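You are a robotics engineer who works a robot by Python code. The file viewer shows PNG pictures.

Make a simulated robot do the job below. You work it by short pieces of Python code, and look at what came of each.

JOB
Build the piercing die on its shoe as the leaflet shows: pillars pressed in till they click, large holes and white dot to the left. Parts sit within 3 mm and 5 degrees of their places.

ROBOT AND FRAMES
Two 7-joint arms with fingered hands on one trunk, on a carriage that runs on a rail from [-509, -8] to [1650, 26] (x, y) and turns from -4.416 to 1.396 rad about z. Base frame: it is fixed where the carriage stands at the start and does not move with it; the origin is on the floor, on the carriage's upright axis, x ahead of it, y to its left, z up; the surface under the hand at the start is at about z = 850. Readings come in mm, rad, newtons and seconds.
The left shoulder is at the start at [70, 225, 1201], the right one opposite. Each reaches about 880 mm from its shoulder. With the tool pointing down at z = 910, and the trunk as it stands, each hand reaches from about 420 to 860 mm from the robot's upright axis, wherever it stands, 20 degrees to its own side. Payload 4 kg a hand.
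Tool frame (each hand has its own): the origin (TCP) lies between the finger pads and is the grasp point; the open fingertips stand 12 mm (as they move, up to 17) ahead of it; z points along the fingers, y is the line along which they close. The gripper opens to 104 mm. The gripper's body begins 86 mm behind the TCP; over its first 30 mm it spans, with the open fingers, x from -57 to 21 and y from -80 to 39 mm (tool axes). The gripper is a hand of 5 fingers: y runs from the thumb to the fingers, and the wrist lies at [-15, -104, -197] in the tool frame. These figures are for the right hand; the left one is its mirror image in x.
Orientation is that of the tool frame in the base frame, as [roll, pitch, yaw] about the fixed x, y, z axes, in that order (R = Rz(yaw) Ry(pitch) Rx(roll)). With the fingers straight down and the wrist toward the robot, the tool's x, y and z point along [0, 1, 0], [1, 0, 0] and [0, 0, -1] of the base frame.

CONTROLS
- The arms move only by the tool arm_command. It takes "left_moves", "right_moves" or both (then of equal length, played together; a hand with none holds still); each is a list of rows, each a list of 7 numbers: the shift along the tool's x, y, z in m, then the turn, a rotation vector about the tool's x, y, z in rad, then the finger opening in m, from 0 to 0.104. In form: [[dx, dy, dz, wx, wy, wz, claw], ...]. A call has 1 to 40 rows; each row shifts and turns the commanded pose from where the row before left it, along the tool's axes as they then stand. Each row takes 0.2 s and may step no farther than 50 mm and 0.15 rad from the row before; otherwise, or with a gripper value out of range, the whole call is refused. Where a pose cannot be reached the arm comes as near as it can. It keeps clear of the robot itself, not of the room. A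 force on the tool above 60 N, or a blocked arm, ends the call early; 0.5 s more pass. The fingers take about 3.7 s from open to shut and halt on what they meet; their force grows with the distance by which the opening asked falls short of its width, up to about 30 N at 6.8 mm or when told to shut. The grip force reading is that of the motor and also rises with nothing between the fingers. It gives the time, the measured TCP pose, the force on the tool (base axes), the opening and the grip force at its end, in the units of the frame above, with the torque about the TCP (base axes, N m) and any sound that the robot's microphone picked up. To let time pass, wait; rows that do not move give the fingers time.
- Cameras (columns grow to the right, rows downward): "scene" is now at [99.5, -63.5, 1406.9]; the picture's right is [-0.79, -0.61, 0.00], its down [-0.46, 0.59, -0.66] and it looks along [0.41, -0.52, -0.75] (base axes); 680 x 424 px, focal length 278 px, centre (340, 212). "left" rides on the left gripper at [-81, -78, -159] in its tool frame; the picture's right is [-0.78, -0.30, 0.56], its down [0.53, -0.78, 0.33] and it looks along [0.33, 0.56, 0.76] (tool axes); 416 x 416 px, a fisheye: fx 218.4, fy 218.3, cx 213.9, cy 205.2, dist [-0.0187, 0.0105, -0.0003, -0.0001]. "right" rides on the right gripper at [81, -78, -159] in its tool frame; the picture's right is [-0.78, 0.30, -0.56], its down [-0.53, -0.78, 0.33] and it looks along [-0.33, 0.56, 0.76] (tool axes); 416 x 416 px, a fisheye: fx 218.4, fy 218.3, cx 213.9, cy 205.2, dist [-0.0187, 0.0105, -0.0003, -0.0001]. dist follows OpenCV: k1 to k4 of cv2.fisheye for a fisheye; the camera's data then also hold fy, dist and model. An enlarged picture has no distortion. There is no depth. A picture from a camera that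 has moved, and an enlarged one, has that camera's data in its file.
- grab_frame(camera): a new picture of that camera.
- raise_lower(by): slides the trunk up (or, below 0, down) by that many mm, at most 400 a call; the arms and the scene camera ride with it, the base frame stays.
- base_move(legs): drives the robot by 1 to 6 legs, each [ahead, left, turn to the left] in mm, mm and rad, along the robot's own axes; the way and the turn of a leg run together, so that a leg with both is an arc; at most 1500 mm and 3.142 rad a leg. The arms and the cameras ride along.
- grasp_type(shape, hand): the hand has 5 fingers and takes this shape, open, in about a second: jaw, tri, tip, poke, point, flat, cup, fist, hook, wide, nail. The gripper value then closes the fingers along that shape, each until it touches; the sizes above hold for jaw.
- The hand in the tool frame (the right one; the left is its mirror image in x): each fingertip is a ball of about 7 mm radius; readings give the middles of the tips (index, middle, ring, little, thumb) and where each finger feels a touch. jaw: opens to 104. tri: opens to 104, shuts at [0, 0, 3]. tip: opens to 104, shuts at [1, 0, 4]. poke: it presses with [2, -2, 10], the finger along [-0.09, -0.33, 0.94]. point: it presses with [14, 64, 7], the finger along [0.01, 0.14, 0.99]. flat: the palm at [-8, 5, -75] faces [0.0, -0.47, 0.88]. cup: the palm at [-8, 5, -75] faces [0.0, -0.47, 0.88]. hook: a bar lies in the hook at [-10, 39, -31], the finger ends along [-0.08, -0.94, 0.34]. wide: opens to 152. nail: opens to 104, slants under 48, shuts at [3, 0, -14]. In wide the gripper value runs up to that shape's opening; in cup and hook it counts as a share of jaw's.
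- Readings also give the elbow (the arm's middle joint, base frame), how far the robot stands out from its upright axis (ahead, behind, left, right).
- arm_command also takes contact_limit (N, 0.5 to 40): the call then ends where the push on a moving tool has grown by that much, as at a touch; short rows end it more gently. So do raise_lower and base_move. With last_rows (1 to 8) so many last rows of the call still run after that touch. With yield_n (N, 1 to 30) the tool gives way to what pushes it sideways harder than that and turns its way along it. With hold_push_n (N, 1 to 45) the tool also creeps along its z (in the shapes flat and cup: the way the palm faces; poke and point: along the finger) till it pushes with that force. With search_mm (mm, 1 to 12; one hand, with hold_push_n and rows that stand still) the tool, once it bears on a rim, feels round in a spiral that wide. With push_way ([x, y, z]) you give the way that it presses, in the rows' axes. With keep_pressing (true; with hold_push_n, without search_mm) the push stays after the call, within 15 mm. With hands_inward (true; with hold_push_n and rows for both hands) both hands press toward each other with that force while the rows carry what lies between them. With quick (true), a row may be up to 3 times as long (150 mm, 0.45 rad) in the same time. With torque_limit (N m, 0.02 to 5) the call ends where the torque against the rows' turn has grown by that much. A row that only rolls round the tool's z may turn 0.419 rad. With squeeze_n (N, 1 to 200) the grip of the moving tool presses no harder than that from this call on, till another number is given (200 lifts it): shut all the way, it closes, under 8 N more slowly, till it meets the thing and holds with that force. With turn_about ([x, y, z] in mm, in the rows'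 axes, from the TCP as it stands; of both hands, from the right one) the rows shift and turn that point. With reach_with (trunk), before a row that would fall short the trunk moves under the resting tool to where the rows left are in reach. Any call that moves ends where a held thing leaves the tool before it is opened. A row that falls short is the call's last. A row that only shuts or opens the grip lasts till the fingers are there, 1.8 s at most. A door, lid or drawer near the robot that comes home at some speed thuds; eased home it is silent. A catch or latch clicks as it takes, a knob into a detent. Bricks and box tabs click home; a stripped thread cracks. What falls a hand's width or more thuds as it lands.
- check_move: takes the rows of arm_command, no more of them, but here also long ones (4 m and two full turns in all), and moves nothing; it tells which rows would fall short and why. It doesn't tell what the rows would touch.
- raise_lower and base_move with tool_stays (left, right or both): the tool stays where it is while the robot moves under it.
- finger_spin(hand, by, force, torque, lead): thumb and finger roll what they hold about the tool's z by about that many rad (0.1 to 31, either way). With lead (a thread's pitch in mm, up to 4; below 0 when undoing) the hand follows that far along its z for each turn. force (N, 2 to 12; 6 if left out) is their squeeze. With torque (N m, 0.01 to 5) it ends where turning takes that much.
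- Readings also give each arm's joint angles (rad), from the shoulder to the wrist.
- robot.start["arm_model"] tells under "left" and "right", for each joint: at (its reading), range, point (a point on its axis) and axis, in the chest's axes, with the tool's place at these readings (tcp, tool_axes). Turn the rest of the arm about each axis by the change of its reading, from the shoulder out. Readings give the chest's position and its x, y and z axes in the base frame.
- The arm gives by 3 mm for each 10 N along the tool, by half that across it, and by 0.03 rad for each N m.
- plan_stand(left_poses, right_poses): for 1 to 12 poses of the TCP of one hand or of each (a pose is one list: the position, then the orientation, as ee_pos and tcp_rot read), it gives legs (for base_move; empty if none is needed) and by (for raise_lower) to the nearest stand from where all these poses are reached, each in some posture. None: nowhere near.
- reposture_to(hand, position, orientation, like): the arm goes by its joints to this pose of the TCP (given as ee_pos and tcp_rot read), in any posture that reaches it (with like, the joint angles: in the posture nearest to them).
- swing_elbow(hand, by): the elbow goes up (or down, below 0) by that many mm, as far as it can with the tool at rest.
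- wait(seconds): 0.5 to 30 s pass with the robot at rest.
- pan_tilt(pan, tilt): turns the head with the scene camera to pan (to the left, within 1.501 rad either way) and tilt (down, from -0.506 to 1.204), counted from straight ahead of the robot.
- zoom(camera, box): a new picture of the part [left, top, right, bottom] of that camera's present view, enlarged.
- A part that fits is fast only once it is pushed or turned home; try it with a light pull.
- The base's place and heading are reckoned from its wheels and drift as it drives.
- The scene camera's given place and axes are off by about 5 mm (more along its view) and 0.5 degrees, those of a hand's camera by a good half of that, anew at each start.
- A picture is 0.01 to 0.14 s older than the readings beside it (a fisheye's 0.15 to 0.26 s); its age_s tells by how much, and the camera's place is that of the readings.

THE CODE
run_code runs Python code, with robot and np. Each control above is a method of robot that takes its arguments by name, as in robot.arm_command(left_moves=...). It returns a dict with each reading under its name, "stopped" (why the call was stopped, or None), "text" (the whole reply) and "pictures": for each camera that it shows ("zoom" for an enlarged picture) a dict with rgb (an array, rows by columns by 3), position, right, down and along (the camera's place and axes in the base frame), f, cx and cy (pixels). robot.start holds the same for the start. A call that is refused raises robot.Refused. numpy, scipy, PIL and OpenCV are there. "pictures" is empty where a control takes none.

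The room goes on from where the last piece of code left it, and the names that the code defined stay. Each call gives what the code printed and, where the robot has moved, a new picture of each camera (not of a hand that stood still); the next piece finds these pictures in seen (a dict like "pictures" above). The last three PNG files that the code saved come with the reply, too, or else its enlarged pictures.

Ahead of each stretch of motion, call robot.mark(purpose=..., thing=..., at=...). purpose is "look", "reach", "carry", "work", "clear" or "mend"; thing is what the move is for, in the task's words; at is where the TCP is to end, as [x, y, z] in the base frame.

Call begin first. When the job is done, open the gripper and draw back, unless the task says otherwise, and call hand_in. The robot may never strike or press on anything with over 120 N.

Request:
begin()

```text
The code runs in /workdir/runs/start0.
time_s: 0.0
left_ee_pos: [615.8, -83.5, 1178.7]
left_tcp_rot: [-3.14, -0.001, 1.57]
left_ft_force: [0.2, -0.2, 0.9]
left_wrist_torque: [0.0, 0.01, -0.04]
left_grip_width: 103.5
left_gripper_force: 0.1
left_shape: jaw
left_fingertips: [[-7.1, 59.3, 2.5], [10.5, 58.9, 3.8], [28.4, 59.8, -0.5], [43.5, 57.0, -18.8], [0.2, -59.7, 1.2]]
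left_joint angles: [1.518, -0.098, -0.897, 1.257, 0.628, -1.881, 0.941]
left_elbow: [407.7, 174.7, 1195.7]
right_ee_pos: [358.2, -448.5, 1156.4]
right_tcp_rot: [-3.141, 0.0, 1.572]
right_ft_force: [-0.4, -0.6, -0.1]
right_wrist_torque: [0.02, -0.02, 0.02]
right_grip_width: 103.8
right_gripper_force: 0.2
right_shape: jaw
right_fingertips: [[6.5, 57.5, 3.1], [-10.7, 58.9, 3.9], [-27.9, 59.5, 0.0], [-42.8, 56.9, -19.5], [0.2, -58.9, 1.5]]
right_joint angles: [-0.066, 1.234, 0.932, 2.19, 1.47, -1.871, 0.356]
right_elbow: [76.4, -553.3, 1105.5]
trunk travel left (down, up): [-696.0, 244.0]
robot x, y, heading: [0.3, 2.2, -0.0]
stands out: [1872.0, 731.0, 285.0, 620.0]
chest position: [-0.3, 0.3, 1200.0]
chest axes: [[1.0, 0.0, 0.0], [0.0, 1.0, 0.0], [0.0, 0.0, 1.0]]
head pan, tilt: [-0.909, 0.848]
at 0 s; pictures: scene, right, left
```

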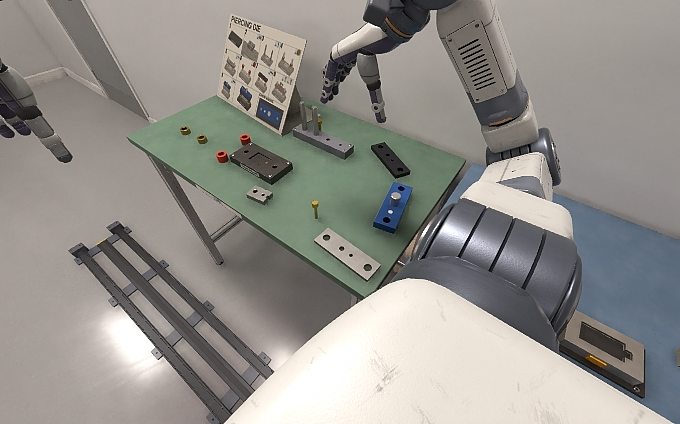

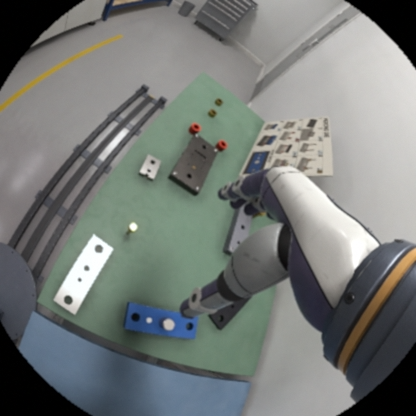

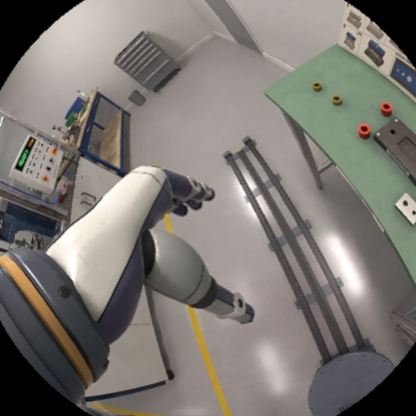

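```python
from PIL import Image
import json
print(robot.start.keys())
print({k:v for k,v in robot.start.items() if k not in ('pictures','text')})
z=robot.zoom(camera='scene',box=[205,5,320,140])
print(z.keys()); print(z['text'])
p=z['pictures']['zoom']; print({k:v for k,v in p.items() if k!='rgb'}, p['rgb'].shape)
Image.fromarray(p['rgb']).save('leaf.png')
```

```text
dict_keys(['stopped', 'text', 'time_s', 'left_ee_pos', 'left_tcp_rot', 'left_ft_force', 'left_wrist_torque', 'left_grip_width', 'left_gripper_force', 'left_shape', 'left_fingertips', 'left_joint angles', 'left_elbow', 'right_ee_pos', 'right_tcp_rot', 'right_ft_force', 'right_wrist_torque', 'right_grip_width', 'right_gripper_force', 'right_shape', 'right_fingertips', 'right_joint angles', 'right_elbow', 'trunk travel left (down, up)', 'robot x, y, heading', 'stands out', 'chest position', 'chest axes', 'head pan, tilt', 'pictures', 'arm_model'])
{'stopped': None, 'time_s': 0.0, 'left_ee_pos': [615.8, -83.5, 1178.7], 'left_tcp_rot': [-3.14, -0.001, 1.57], 'left_ft_force': [0.2, -0.2, 0.9], 'left_wrist_torque': [0.0, 0.01, -0.04], 'left_grip_width': 103.5, 'left_gripper_force': 0.1, 'left_shape': 'jaw', 'left_fingertips': [[-7.1, 59.3, 2.5], [10.5, 58.9, 3.8], [28.4, 59.8, -0.5], [43.5, 57.0, -18.8], [0.2, -59.7, 1.2]], 'left_joint angles': [1.518, -0.098, -0.897, 1.257, 0.628, -1.881, 0.941], 'left_elbow': [407.7, 174.7, 1195.7], 'right_ee_pos': [358.2, -448.5, 1156.4], 'right_tcp_rot': [-3.141, 0.0, 1.572], 'right_ft_force': [-0.4, -0.6, -0.1], 'right_wrist_torque': [0.02, -0.02, 0.02], 'right_grip_width': 103.8, 'right_gripper_force': 0.2, 'right_shape': 'jaw', 'right_fingertips': [[6.5, 57.5, 3.1], [-10.7, 58.9, 3.9], [-27.9, 59.5, 0.0], [-42.8, 56.9, -19.5], [0.2, -58.9, 1.5]], 'right_joint angles': [-0.066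, 1.234, 0.932, 2.19, 1.47, -1.871, 0.356], 'right_elbow': [76.4, -553.3, 1105.5], 'trunk travel left (down, up)': [-696.0, 244.0], 'robot x, y, heading': [0.3, 2.2, -0.0], 'stands out': [1872.0, 731.0, 285.0, 620.0], 'chest position': [-0.3, 0.3, 1200.0], 'chest axes': [[1.0, 0.0, 0.0], [0.0, 1.0, 0.0], [0.0, 0.0, 1.0]], 'head pan, tilt': [-0.909, 0.848], 'arm_model': {'left': {'at': [1.51913, -0.09809, -0.8964, 1.25751, 0.62779, -1.88077, 0.94108], 'range': [[-1.15192, 2.96706], [-0.40143, 2.56563], [-2.56563, 2.56563], [0.03491, 2.51327], [-2.86234, 2.86234], [-2.00713, 2.00713], [-3.00197, 3.00197]], 'point': [[70.0, 155.0, 0.0], [70.0, 225.0, 0.0], [171.3, 215.0, -5.2], [407.0, 176.2, -4.9], [453.3, 100.3, 49.8], [510.8, -67.2, 176.2], [543.9, -67.2, 132.3]], 'axis': [[0.0, -1.0, 0.0], [0.0516, 0.0, 0.9987], [-0.9939, 0.0979, 0.0514], [-0.1014, -0.6215, -0.7769], [-0.2643, 0.7696, -0.5812], [-0.6454, -0.589, -0.4864], [-0.6019, -0.0001, 0.7986]], 'slides': [False, False, False, False, False, False, False], 'tcp': [615.2, -82.2, -21.0], 'tool_axes': [[-0.0001, 1.0, 0.0], [1.0, 0.0001, 0.0001], [0.0001, 0.0, -1.0]]}, 'right': {'at': [-0.06562, 1.23377, 0.93166, 2.19109, 1.47027, -1.87082, 0.35587], 'range': [[-1.15192, 2.96706], [-0.40143, 2.56563], [-2.56563, 2.56563], [0.03491, 2.51327], [-2.86234, 2.86234], [-2.00713, 2.00713], [-3.00197, 3.00197]], 'point': [[70.0, -155.0, 0.0], [70.0, -225.0, 0.0], [67.8, -321.3, -33.7], [75.5, -551.2, -97.9], [137.7, -535.6, -15.5], [254.6, -463.2, 153.1], [287.7, -463.2, 109.2]], 'axis': [[0.0, -1.0, 0.0], [-0.9979, 0.0, 0.0655], [-0.0217, -0.9437, -0.33], [-0.7641, -0.1972, 0.6143], [0.5373, 0.3326, 0.7751], [0.2786, -0.9374, 0.2091], [0.6017, 0.0007, -0.7987]], 'slides': [False, False, False, False, False, False, False], 'tcp':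 [359.0, -448.1, -44.1], 'tool_axes': [[-0.0003, 1.0, 0.0007], [1.0, 0.0003, -0.0002], [-0.0002, 0.0007, -1.0]]}}}
dict_keys(['stopped', 'text', '3.14 times; it has an f, cx and cy of its own', 'pictures'])
3.14 times; it has an f, cx and cy of its own
{'position': array([  99.5,  -63.5, 1406.9]), 'right': array([-0.7888, -0.6146,  0.    ]), 'down': array([-0.4613,  0.592 , -0.6608]), 'along': array([ 0.4061, -0.5213, -0.7505]), 'f': 874.5, 'cx': 583.4, 'cy': 650.1, 'age_s': 0.122} (424, 680, 3)
at 0 s; pictures: leaf.png
```

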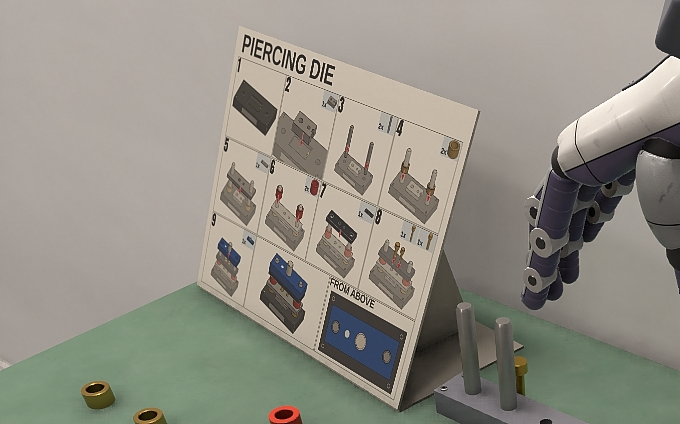

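```python
def zoom(cam,box,name=None,up=1):
    z=robot.zoom(camera=cam,box=box)
    p=z['pictures']['zoom']
    if name:
        im=Image.fromarray(p['rgb'])
        if up!=1: im=im.resize((int(im.width*up),int(im.height*up)),Image.LANCZOS)
        im.save(name)
    return p
a=zoom('scene',[215,20,285,65],'a.png',2)
b=zoom('scene',[245,30,315,75],'b.png',2)
c=zoom('scene',[215,50,305,106],'c.png',2)
print(a['f'],b['f'],c['f'])
```

```text
2623.4 2623.4 2103.7
at 0 s; pictures: a.png, b.png, c.png
```

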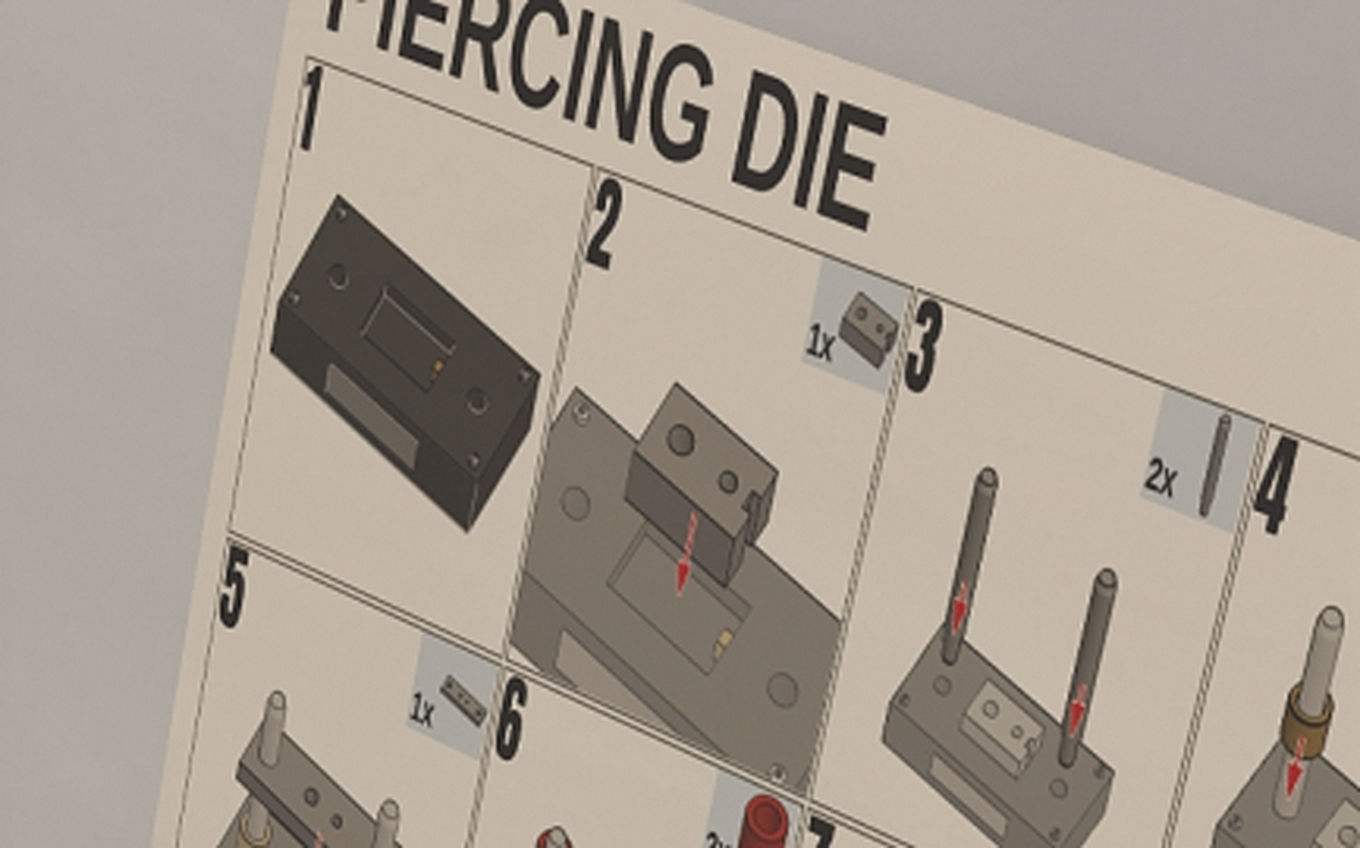

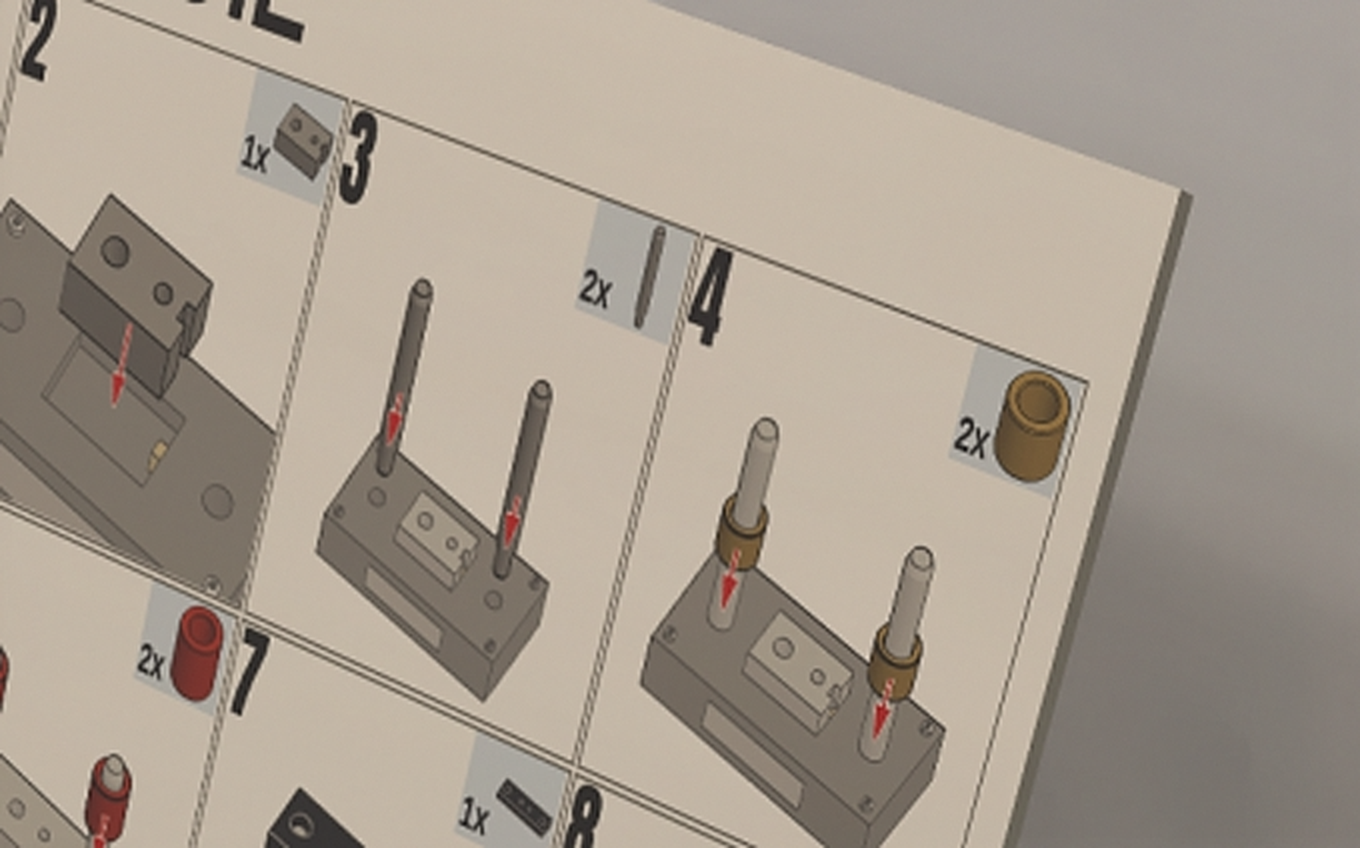

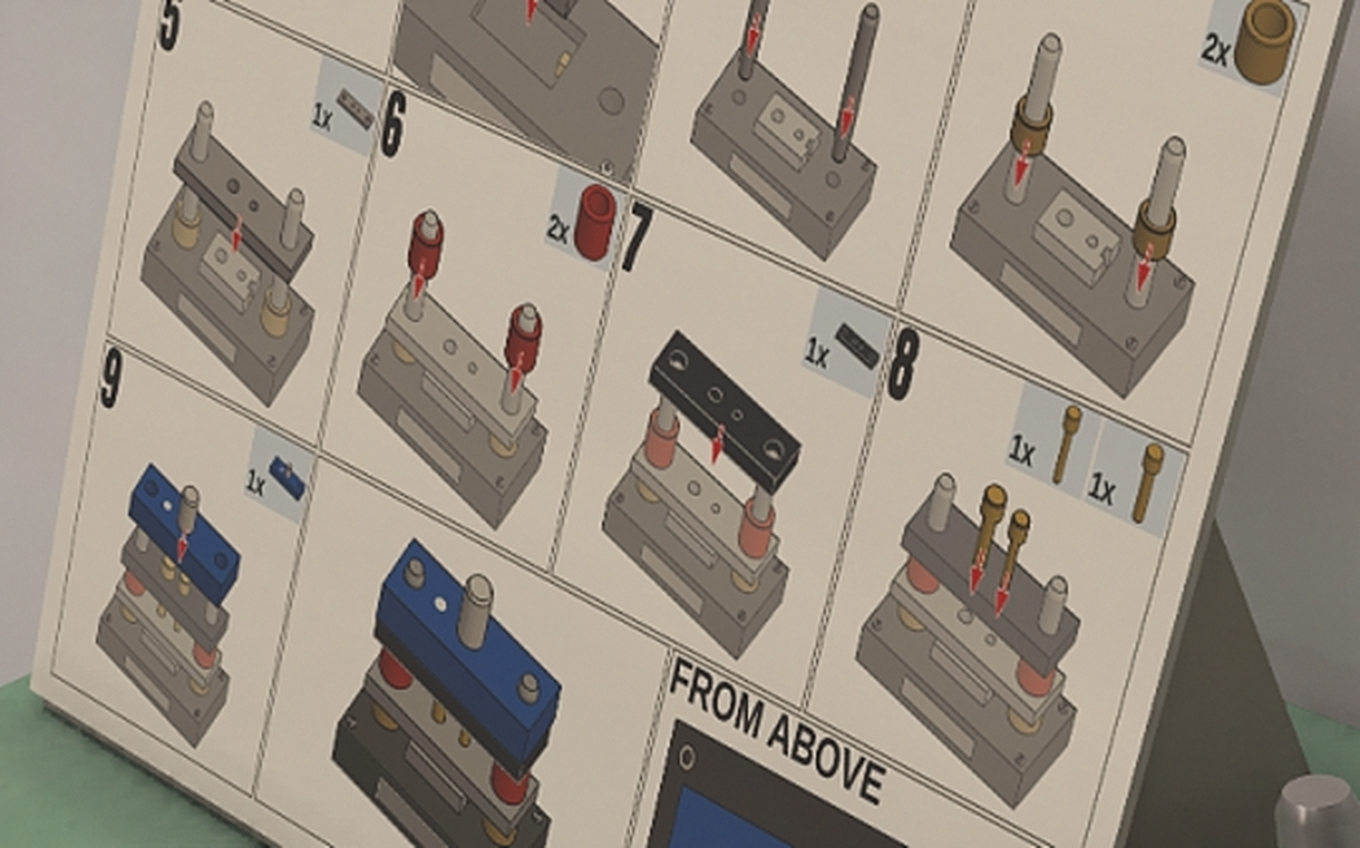

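```python
a=zoom('scene',[225,80,305,135],'a.png',2)
b=zoom('scene',[170,115,300,210],'b.png',2)
c=zoom('scene',[280,90,420,190],'c.png',2)
```

```text
at 0 s; pictures: a.png, b.png, c.png
```

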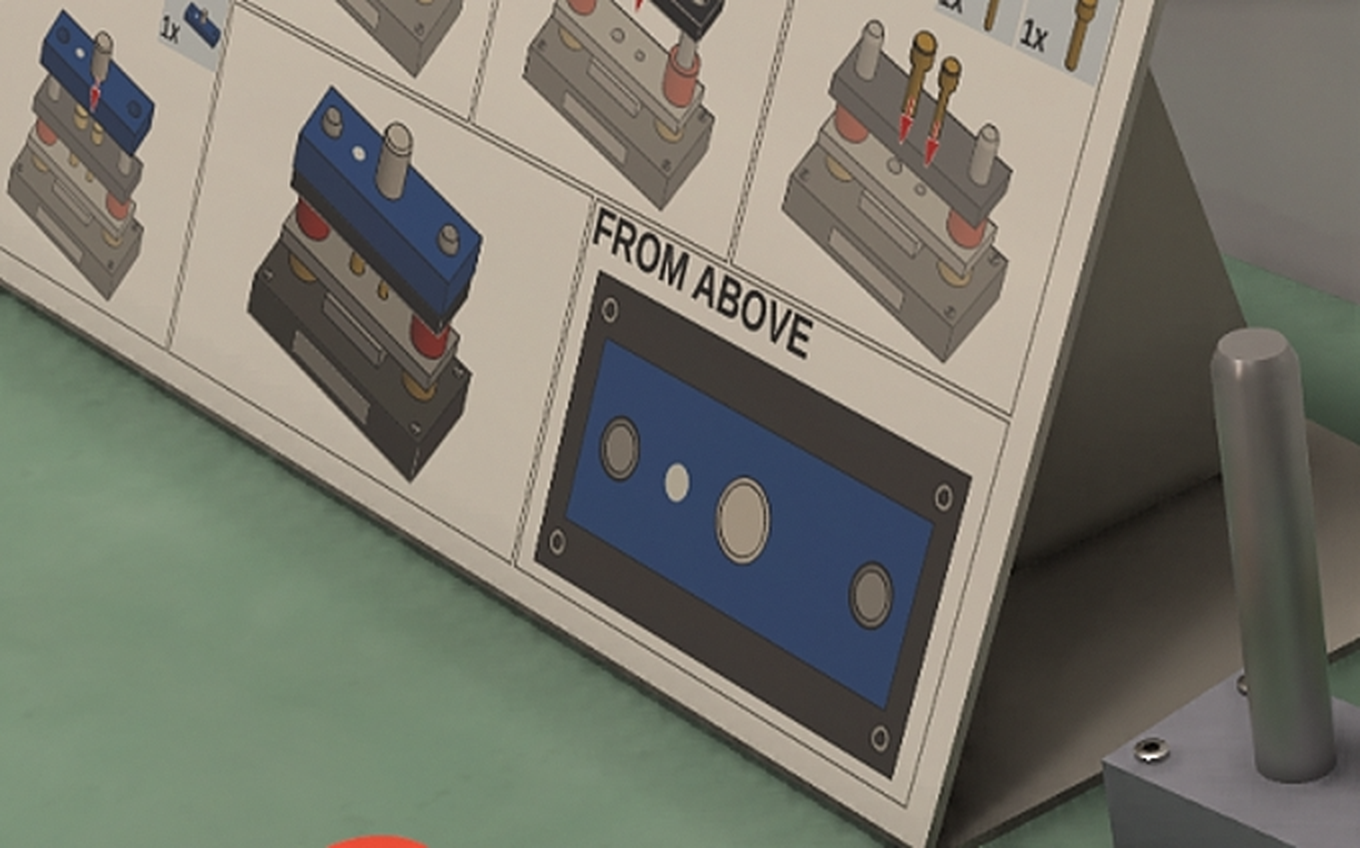

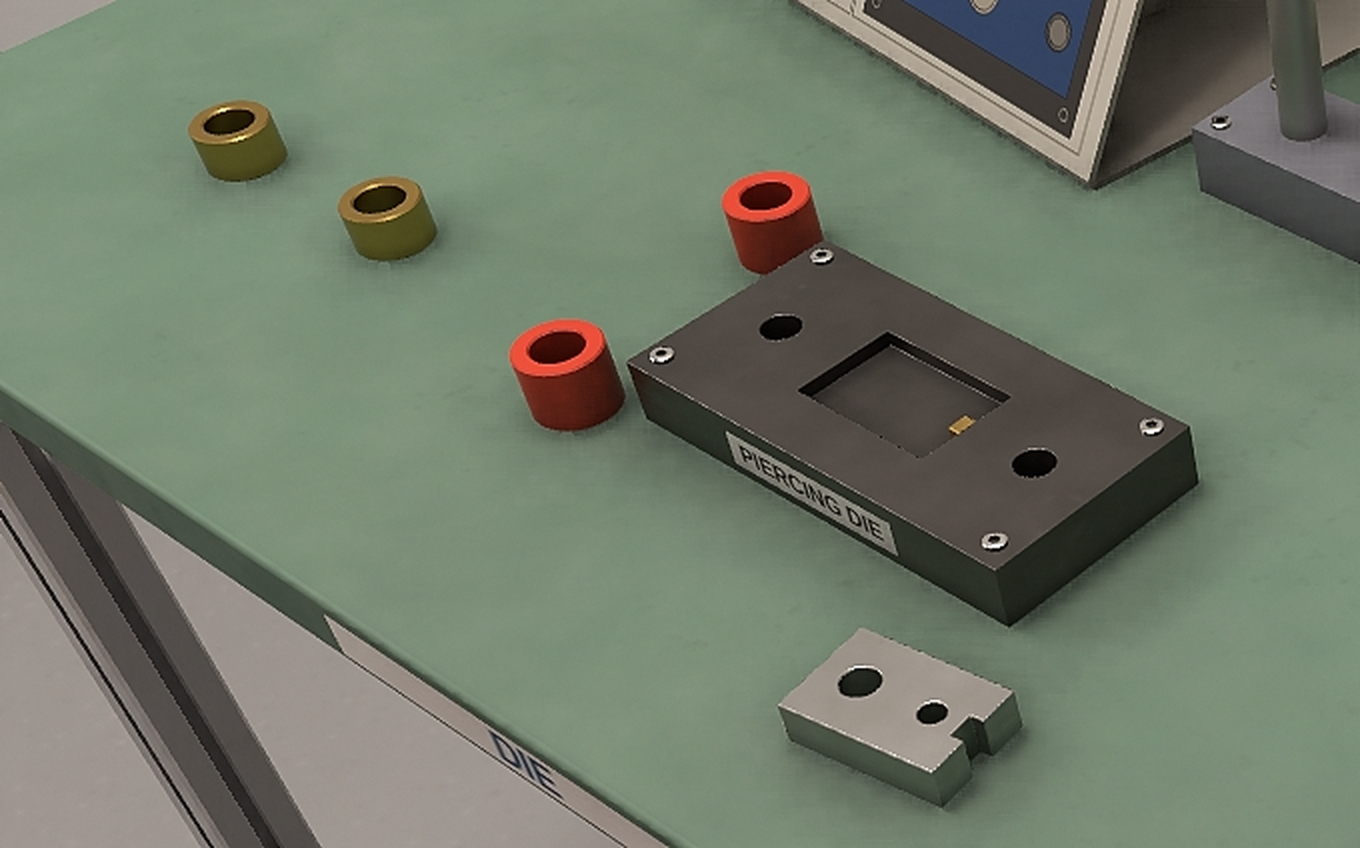

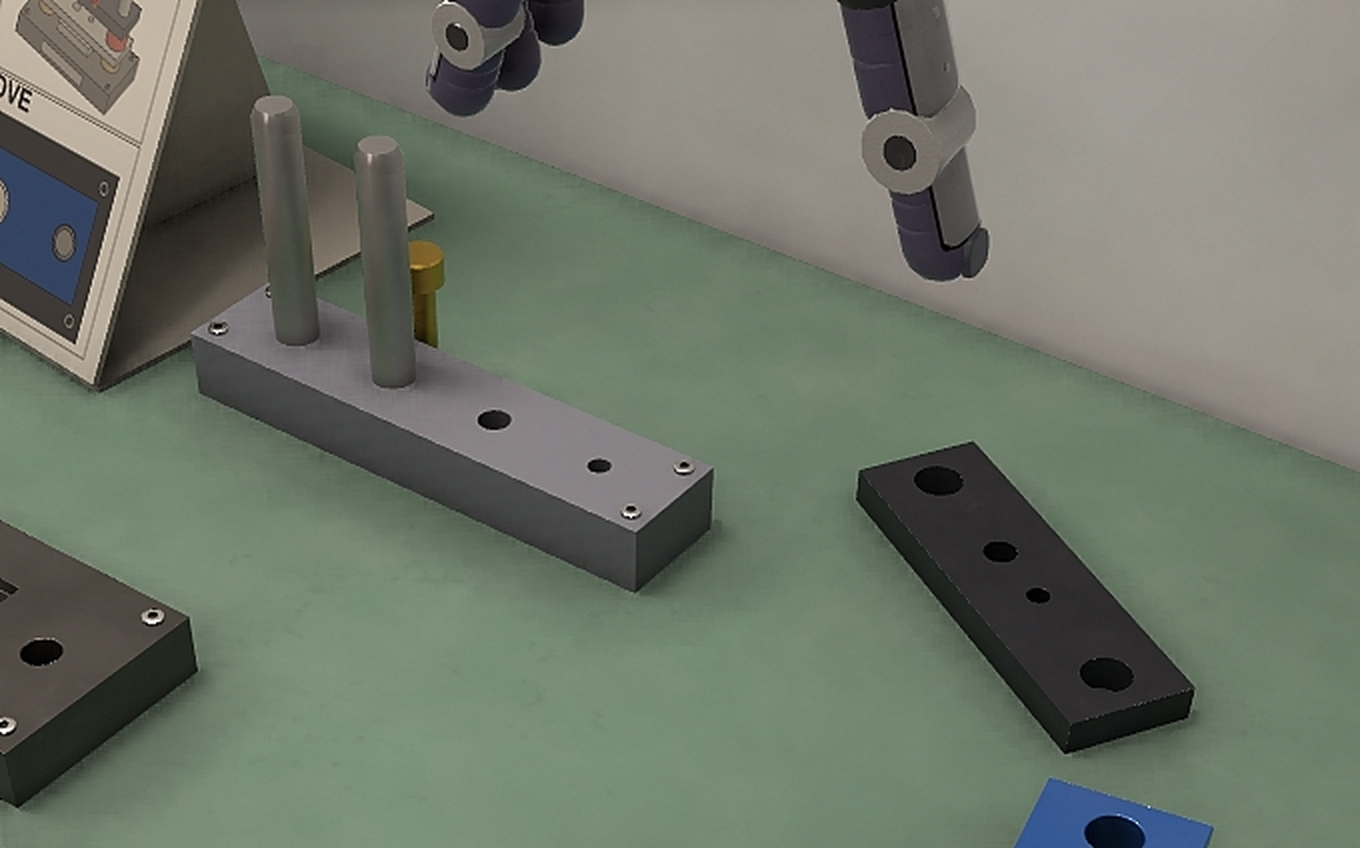

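```python
a=zoom('scene',[290,170,430,290],'a.png',2)
b=zoom('scene',[215,130,305,210],'b.png',2)
c=zoom('scene',[285,95,365,165],'c.png',2)
```

```text
at 0 s; pictures: a.png, b.png, c.png
```

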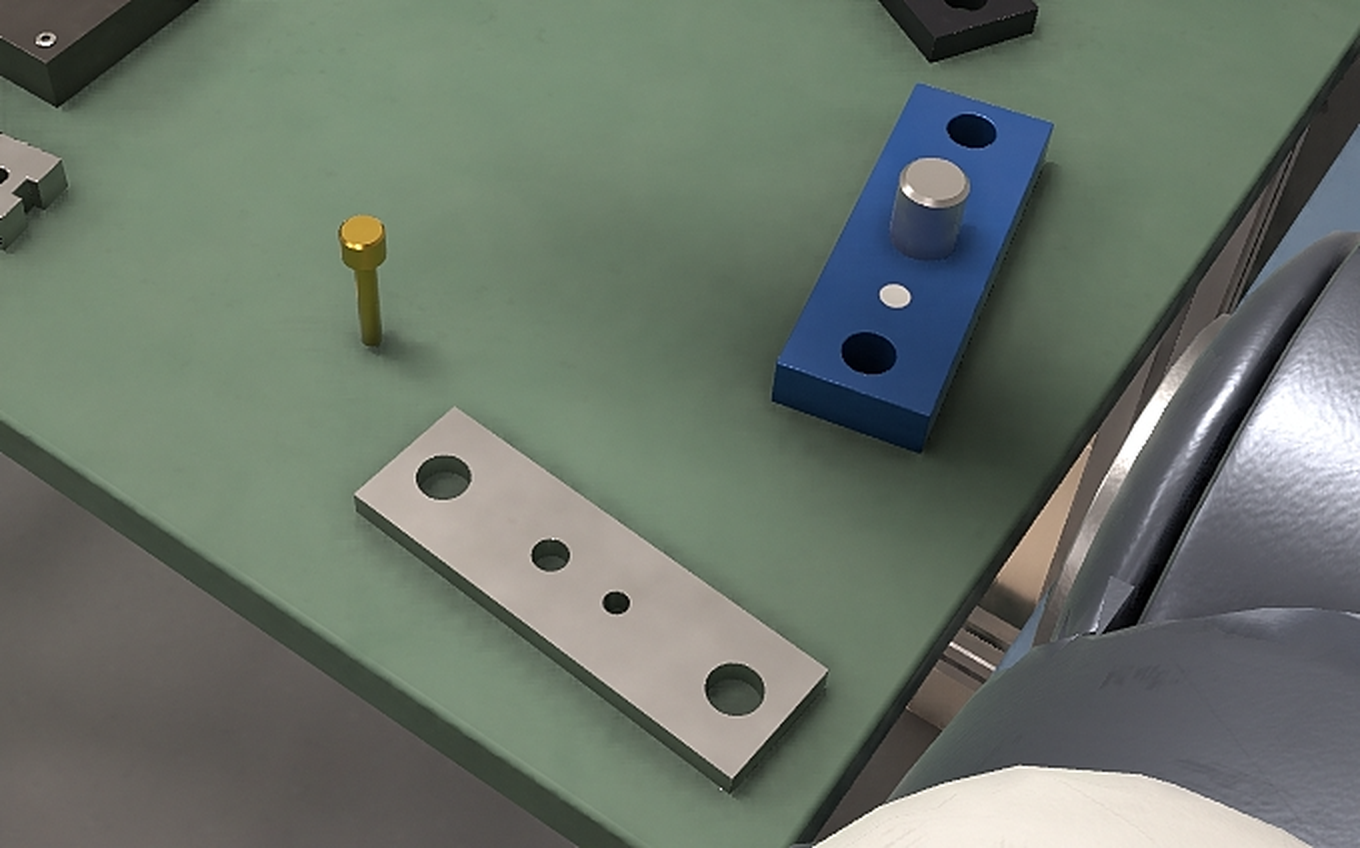

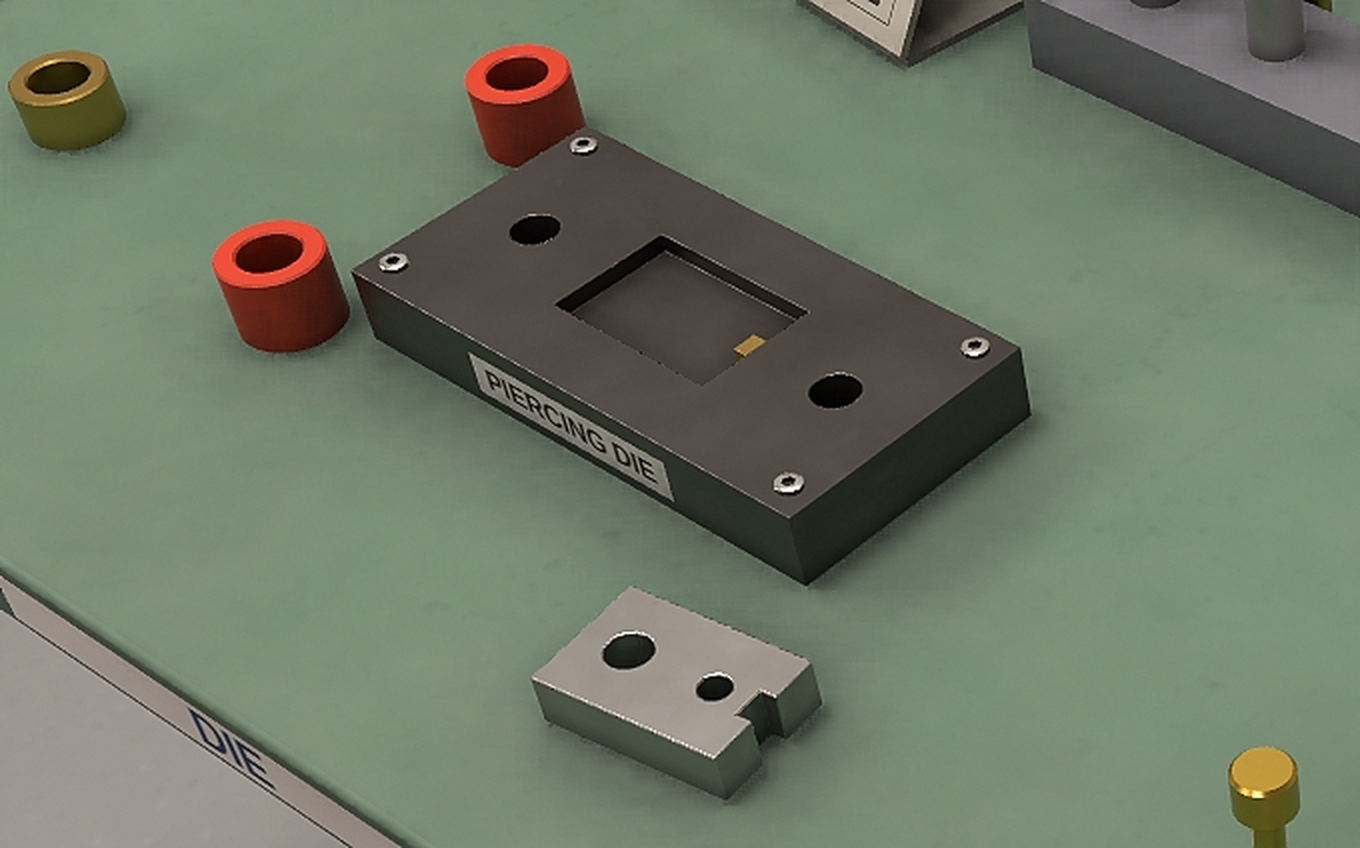

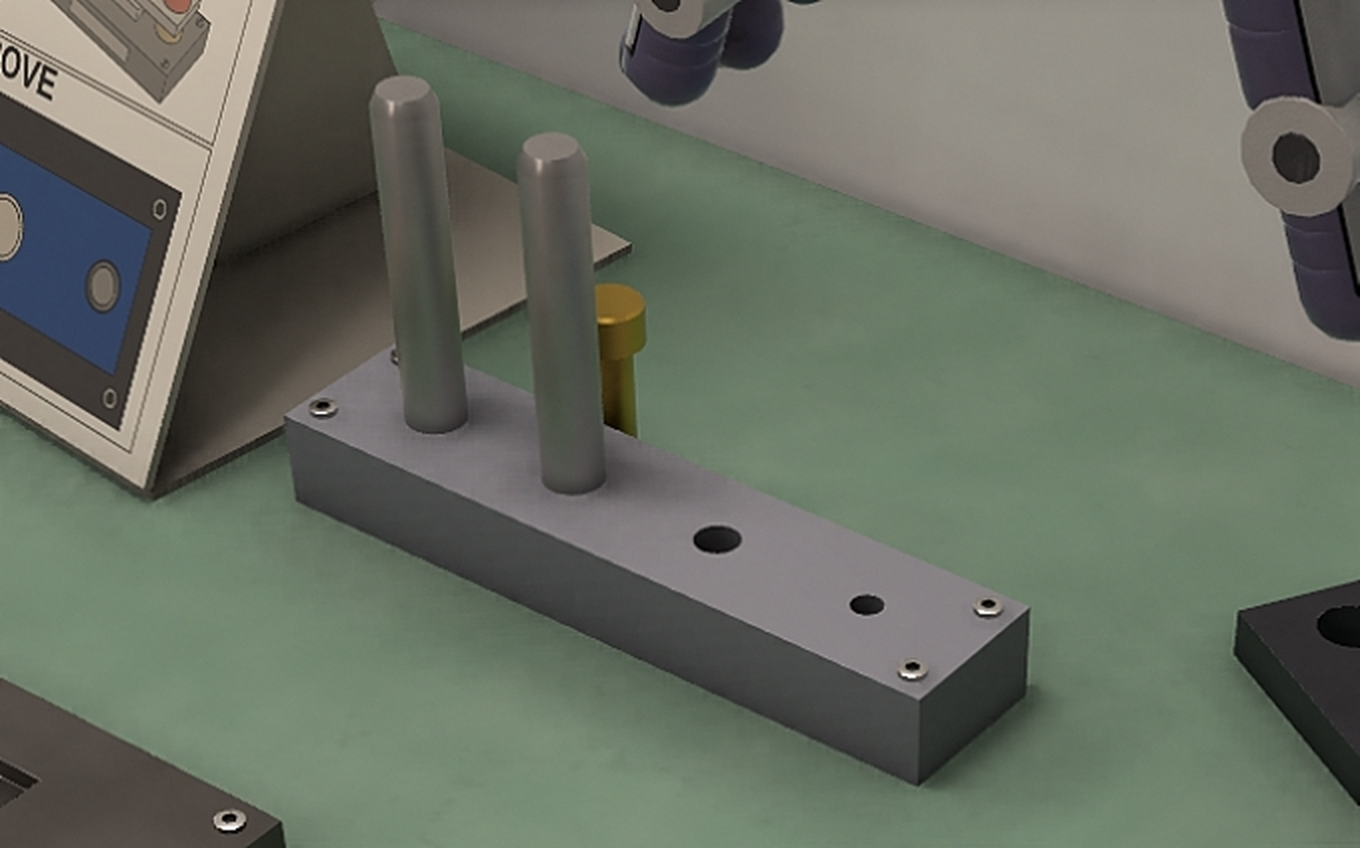

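```python
import cv2
from scipy.spatial.transform import Rotation as Rot
def ray(p,u,v):
    if p.get('model')=='fisheye' or 'dist' in p and p.get('dist') is not None and len(p['dist'])==4:
        K=np.array([[p['f'],0,p['cx']],[0,p['fy'],p['cy']],[0,0,1.]])
        x,y=cv2.fisheye.undistortPoints(np.array([[[u,v]]],float),K,np.array(p['dist'],float))[0,0]
    else:
        x=(u-p['cx'])/p['f']; y=(v-p['cy'])/p.get('fy',p['f'])
    d=x*np.array(p['right'])+y*np.array(p['down'])+np.array(p['along'])
    return np.array(p['position'],float),d/np.linalg.norm(d)
def onz(p,u,v,z):
    o,d=ray(p,u,v); t=(z-o[2])/d[2]; return o+t*d
def tri(rays):
    A=np.zeros((3,3));b=np.zeros(3)
    for o,d in rays:
        M=np.eye(3)-np.outer(d,d);A+=M;b+=M@o
    X=np.linalg.solve(A,b)
    return X,[float(np.linalg.norm(np.cross(X-o,d))) for o,d in rays]
def proj(p,X):
    X=np.array(X,float)-np.array(p['position'])
    c=np.array([X@np.array(p['right']),X@np.array(p['down']),X@np.array(p['along'])])
    if p.get('dist') is not None and len(p['dist'])==4:
        K=np.array([[p['f'],0,p['cx']],[0,p['fy'],p['cy']],[0,0,1.]])
        return cv2.fisheye.distortPoints(np.array([[[c[0]/c[2],c[1]/c[2]]]]),K,np.array(p['dist'],float))[0,0]
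    return np.array([p['cx']+p['f']*c[0]/c[2],p['cy']+p.get('fy',p['f'])*c[1]/c[2]])
S=robot.start['pictures']
for k in S: print(k,{a:b for a,b in S[k].items() if a!='rgb'})
r1=zoom('right',[125,110,235,200],'a.png',2)
r2=zoom('right',[40,210,210,350],'b.png',2)
l1=zoom('left',[300,70,416,235],'c.png',2)
for p in (r1,r2,l1): print({a:b for a,b in p.items() if a!='rgb'},p['rgb'].shape)
```

```text
scene {'position': array([  99.5,  -63.5, 1406.9]), 'right': array([-0.7888, -0.6146,  0.    ]), 'down': array([-0.4613,  0.592 , -0.6608]), 'along': array([ 0.4061, -0.5213, -0.7505]), 'f': 278.4, 'cx': 340.0, 'cy': 212.0, 'age_s': 0.122}
right {'position': array([ 280.7, -367.3, 1315.9]), 'right': array([ 0.2974, -0.7764,  0.5557]), 'down': array([-0.7774, -0.5348, -0.3311]), 'along': array([ 0.5542, -0.3335, -0.7627]), 'f': 218.4, 'cx': 213.9, 'cy': 205.2, 'fy': 218.3, 'dist': array([-0.0187,  0.0105, -0.0003, -0.0001]), 'model': 'fisheye', 'age_s': 0.261}
left {'position': array([ 537.8, -164.2, 1339.2]), 'right': array([-0.2973, -0.7765, -0.5555]), 'down': array([-0.7767,  0.5351, -0.3323]), 'along': array([ 0.5554,  0.3327, -0.7621]), 'f': 218.4, 'cx': 213.9, 'cy': 205.2, 'fy': 218.3, 'dist': array([-0.0187,  0.0105, -0.0003, -0.0001]), 'model': 'fisheye', 'age_s': 0.193}
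{'position': array([ 280.7, -367.3, 1315.9]), 'right': array([ 0.2974, -0.7764,  0.5557]), 'down': array([-0.7774, -0.5348, -0.3311]), 'along': array([ 0.5542, -0.3335, -0.7627]), 'f': 728.5, 'cx': 339.9, 'cy': 398.7, 'age_s': 0.261} (416, 416, 3)
{'position': array([ 280.7, -367.3, 1315.9]), 'right': array([ 0.2974, -0.7764,  0.5557]), 'down': array([-0.7774, -0.5348, -0.3311]), 'along': array([ 0.5542, -0.3335, -0.7627]), 'f': 318.4, 'cx': 421.5, 'cy': 28.5, 'age_s': 0.261} (416, 416, 3)
{'position': array([ 537.8, -164.2, 1339.2]), 'right': array([-0.2973, -0.7765, -0.5555]), 'down': array([-0.7767,  0.5351, -0.3323]), 'along': array([ 0.5554,  0.3327, -0.7621]), 'f': 177.3, 'cx': 35.5, 'cy': 380.1, 'age_s': 0.193} (416, 416, 3)
at 0 s; pictures: a.png, b.png, c.png
```

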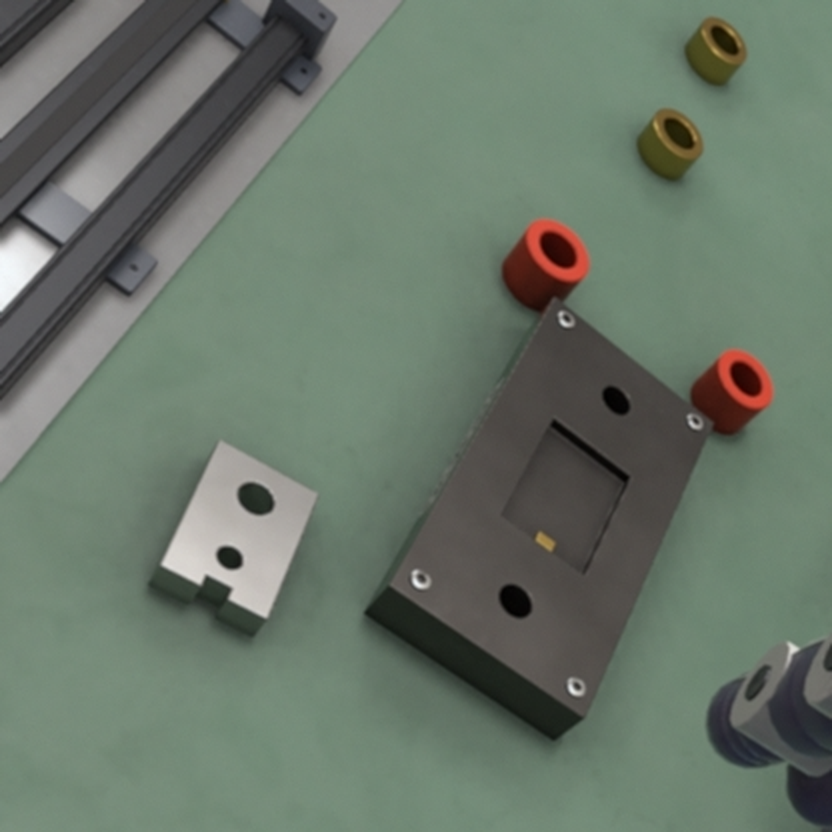

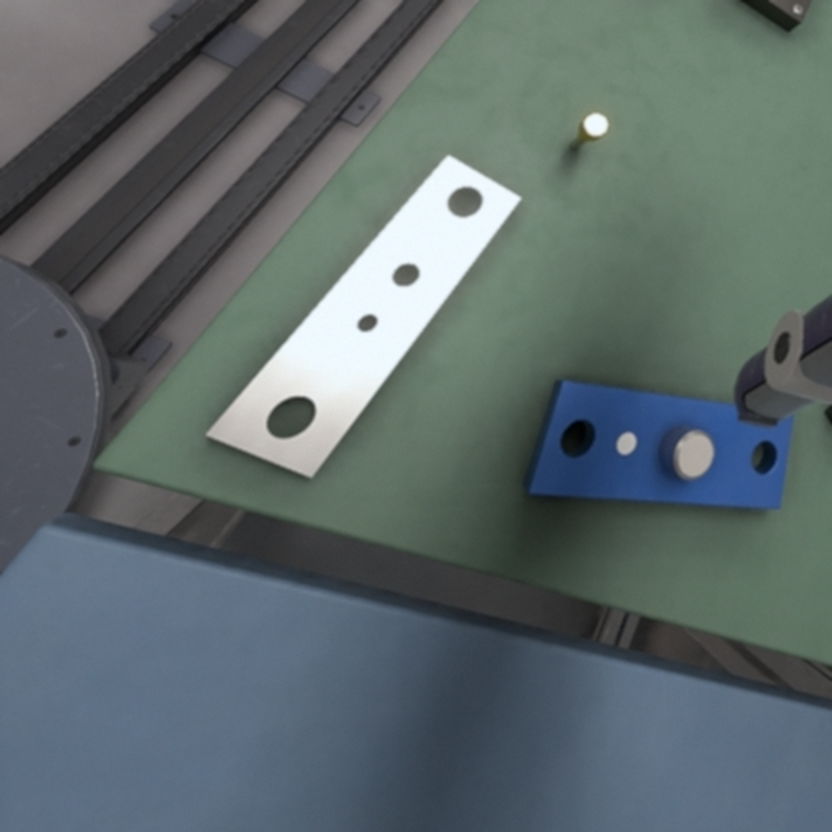

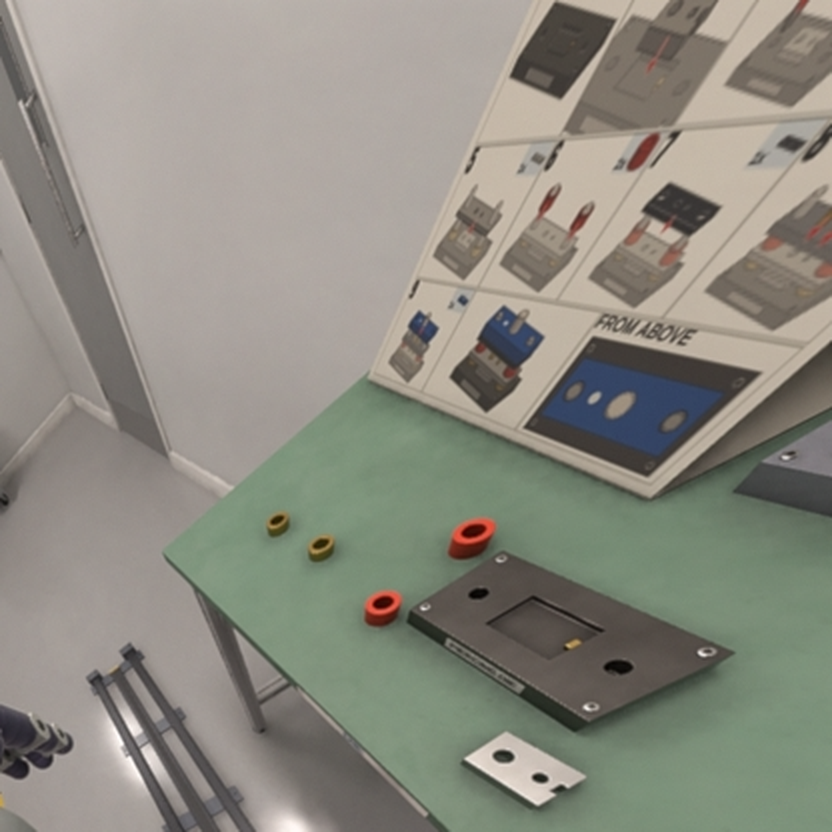

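```python
def projN(p,X):
    X=np.asarray(X,float)-np.array(p['position'])
    c=np.stack([X@np.array(p['right']),X@np.array(p['down']),X@np.array(p['along'])],-1)
    if p.get('dist') is not None and len(p['dist'])==4:
        r=np.hypot(c[...,0],c[...,1]); th=np.arctan2(r,c[...,2]); k=p['dist']
        td=th*(1+k[0]*th**2+k[1]*th**4+k[2]*th**6+k[3]*th**8)
        s=td/np.maximum(r,1e-9)
        return np.stack([p['cx']+p['f']*c[...,0]*s,p['cy']+p['fy']*c[...,1]*s],-1)
    return np.stack([p['cx']+p['f']*c[...,0]/c[...,2],p['cy']+p.get('fy',p['f'])*c[...,1]/c[...,2]],-1)
def ortho(p,x0,x1,y0,y1,z,s,grid=50,name=None):
    # picture: right = -x, down = +y (as seen by someone standing at the rail facing the bench)
    xs=np.arange(x1,x0,-1/s); ys=np.arange(y0,y1,1/s)
    X,Y=np.meshgrid(xs,ys)
    uv=projN(p,np.stack([X,Y,np.full_like(X,z)],-1)).astype(np.float32)
    im=cv2.remap(p['rgb'],uv[...,0]-0.5,uv[...,1]-0.5,cv2.INTER_CUBIC)
    if grid:
        for x in range(int(np.ceil(x0/grid)*grid),int(x1)+1,grid):
            u=int(round((x1-x)*s)); cv2.line(im,(u,0),(u,8),(255,255,0),1); cv2.putText(im,str(x),(u-12,20),0,0.4,(255,255,0),1)
            for y in range(int(np.ceil(y0/grid)*grid),int(y1)+1,grid):
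                v=int(round((y-y0)*s)); cv2.drawMarker(im,(u,v),(255,255,0),0,5,1)
        for y in range(int(np.ceil(y0/grid)*grid),int(y1)+1,grid):
            v=int(round((y-y0)*s)); cv2.putText(im,str(y),(2,v+4),0,0.4,(255,255,0),1)
    if name: Image.fromarray(im).save(name)
    return im
w=zoom('scene',[120,60,480,300])
ortho(w,50,1200,-900,-200,850,1.2,50,'a.png')
ortho(S['right'],50,1200,-900,-200,850,1.2,50,'b.png');
```

```text
at 0 s; pictures: a.png, b.png
```

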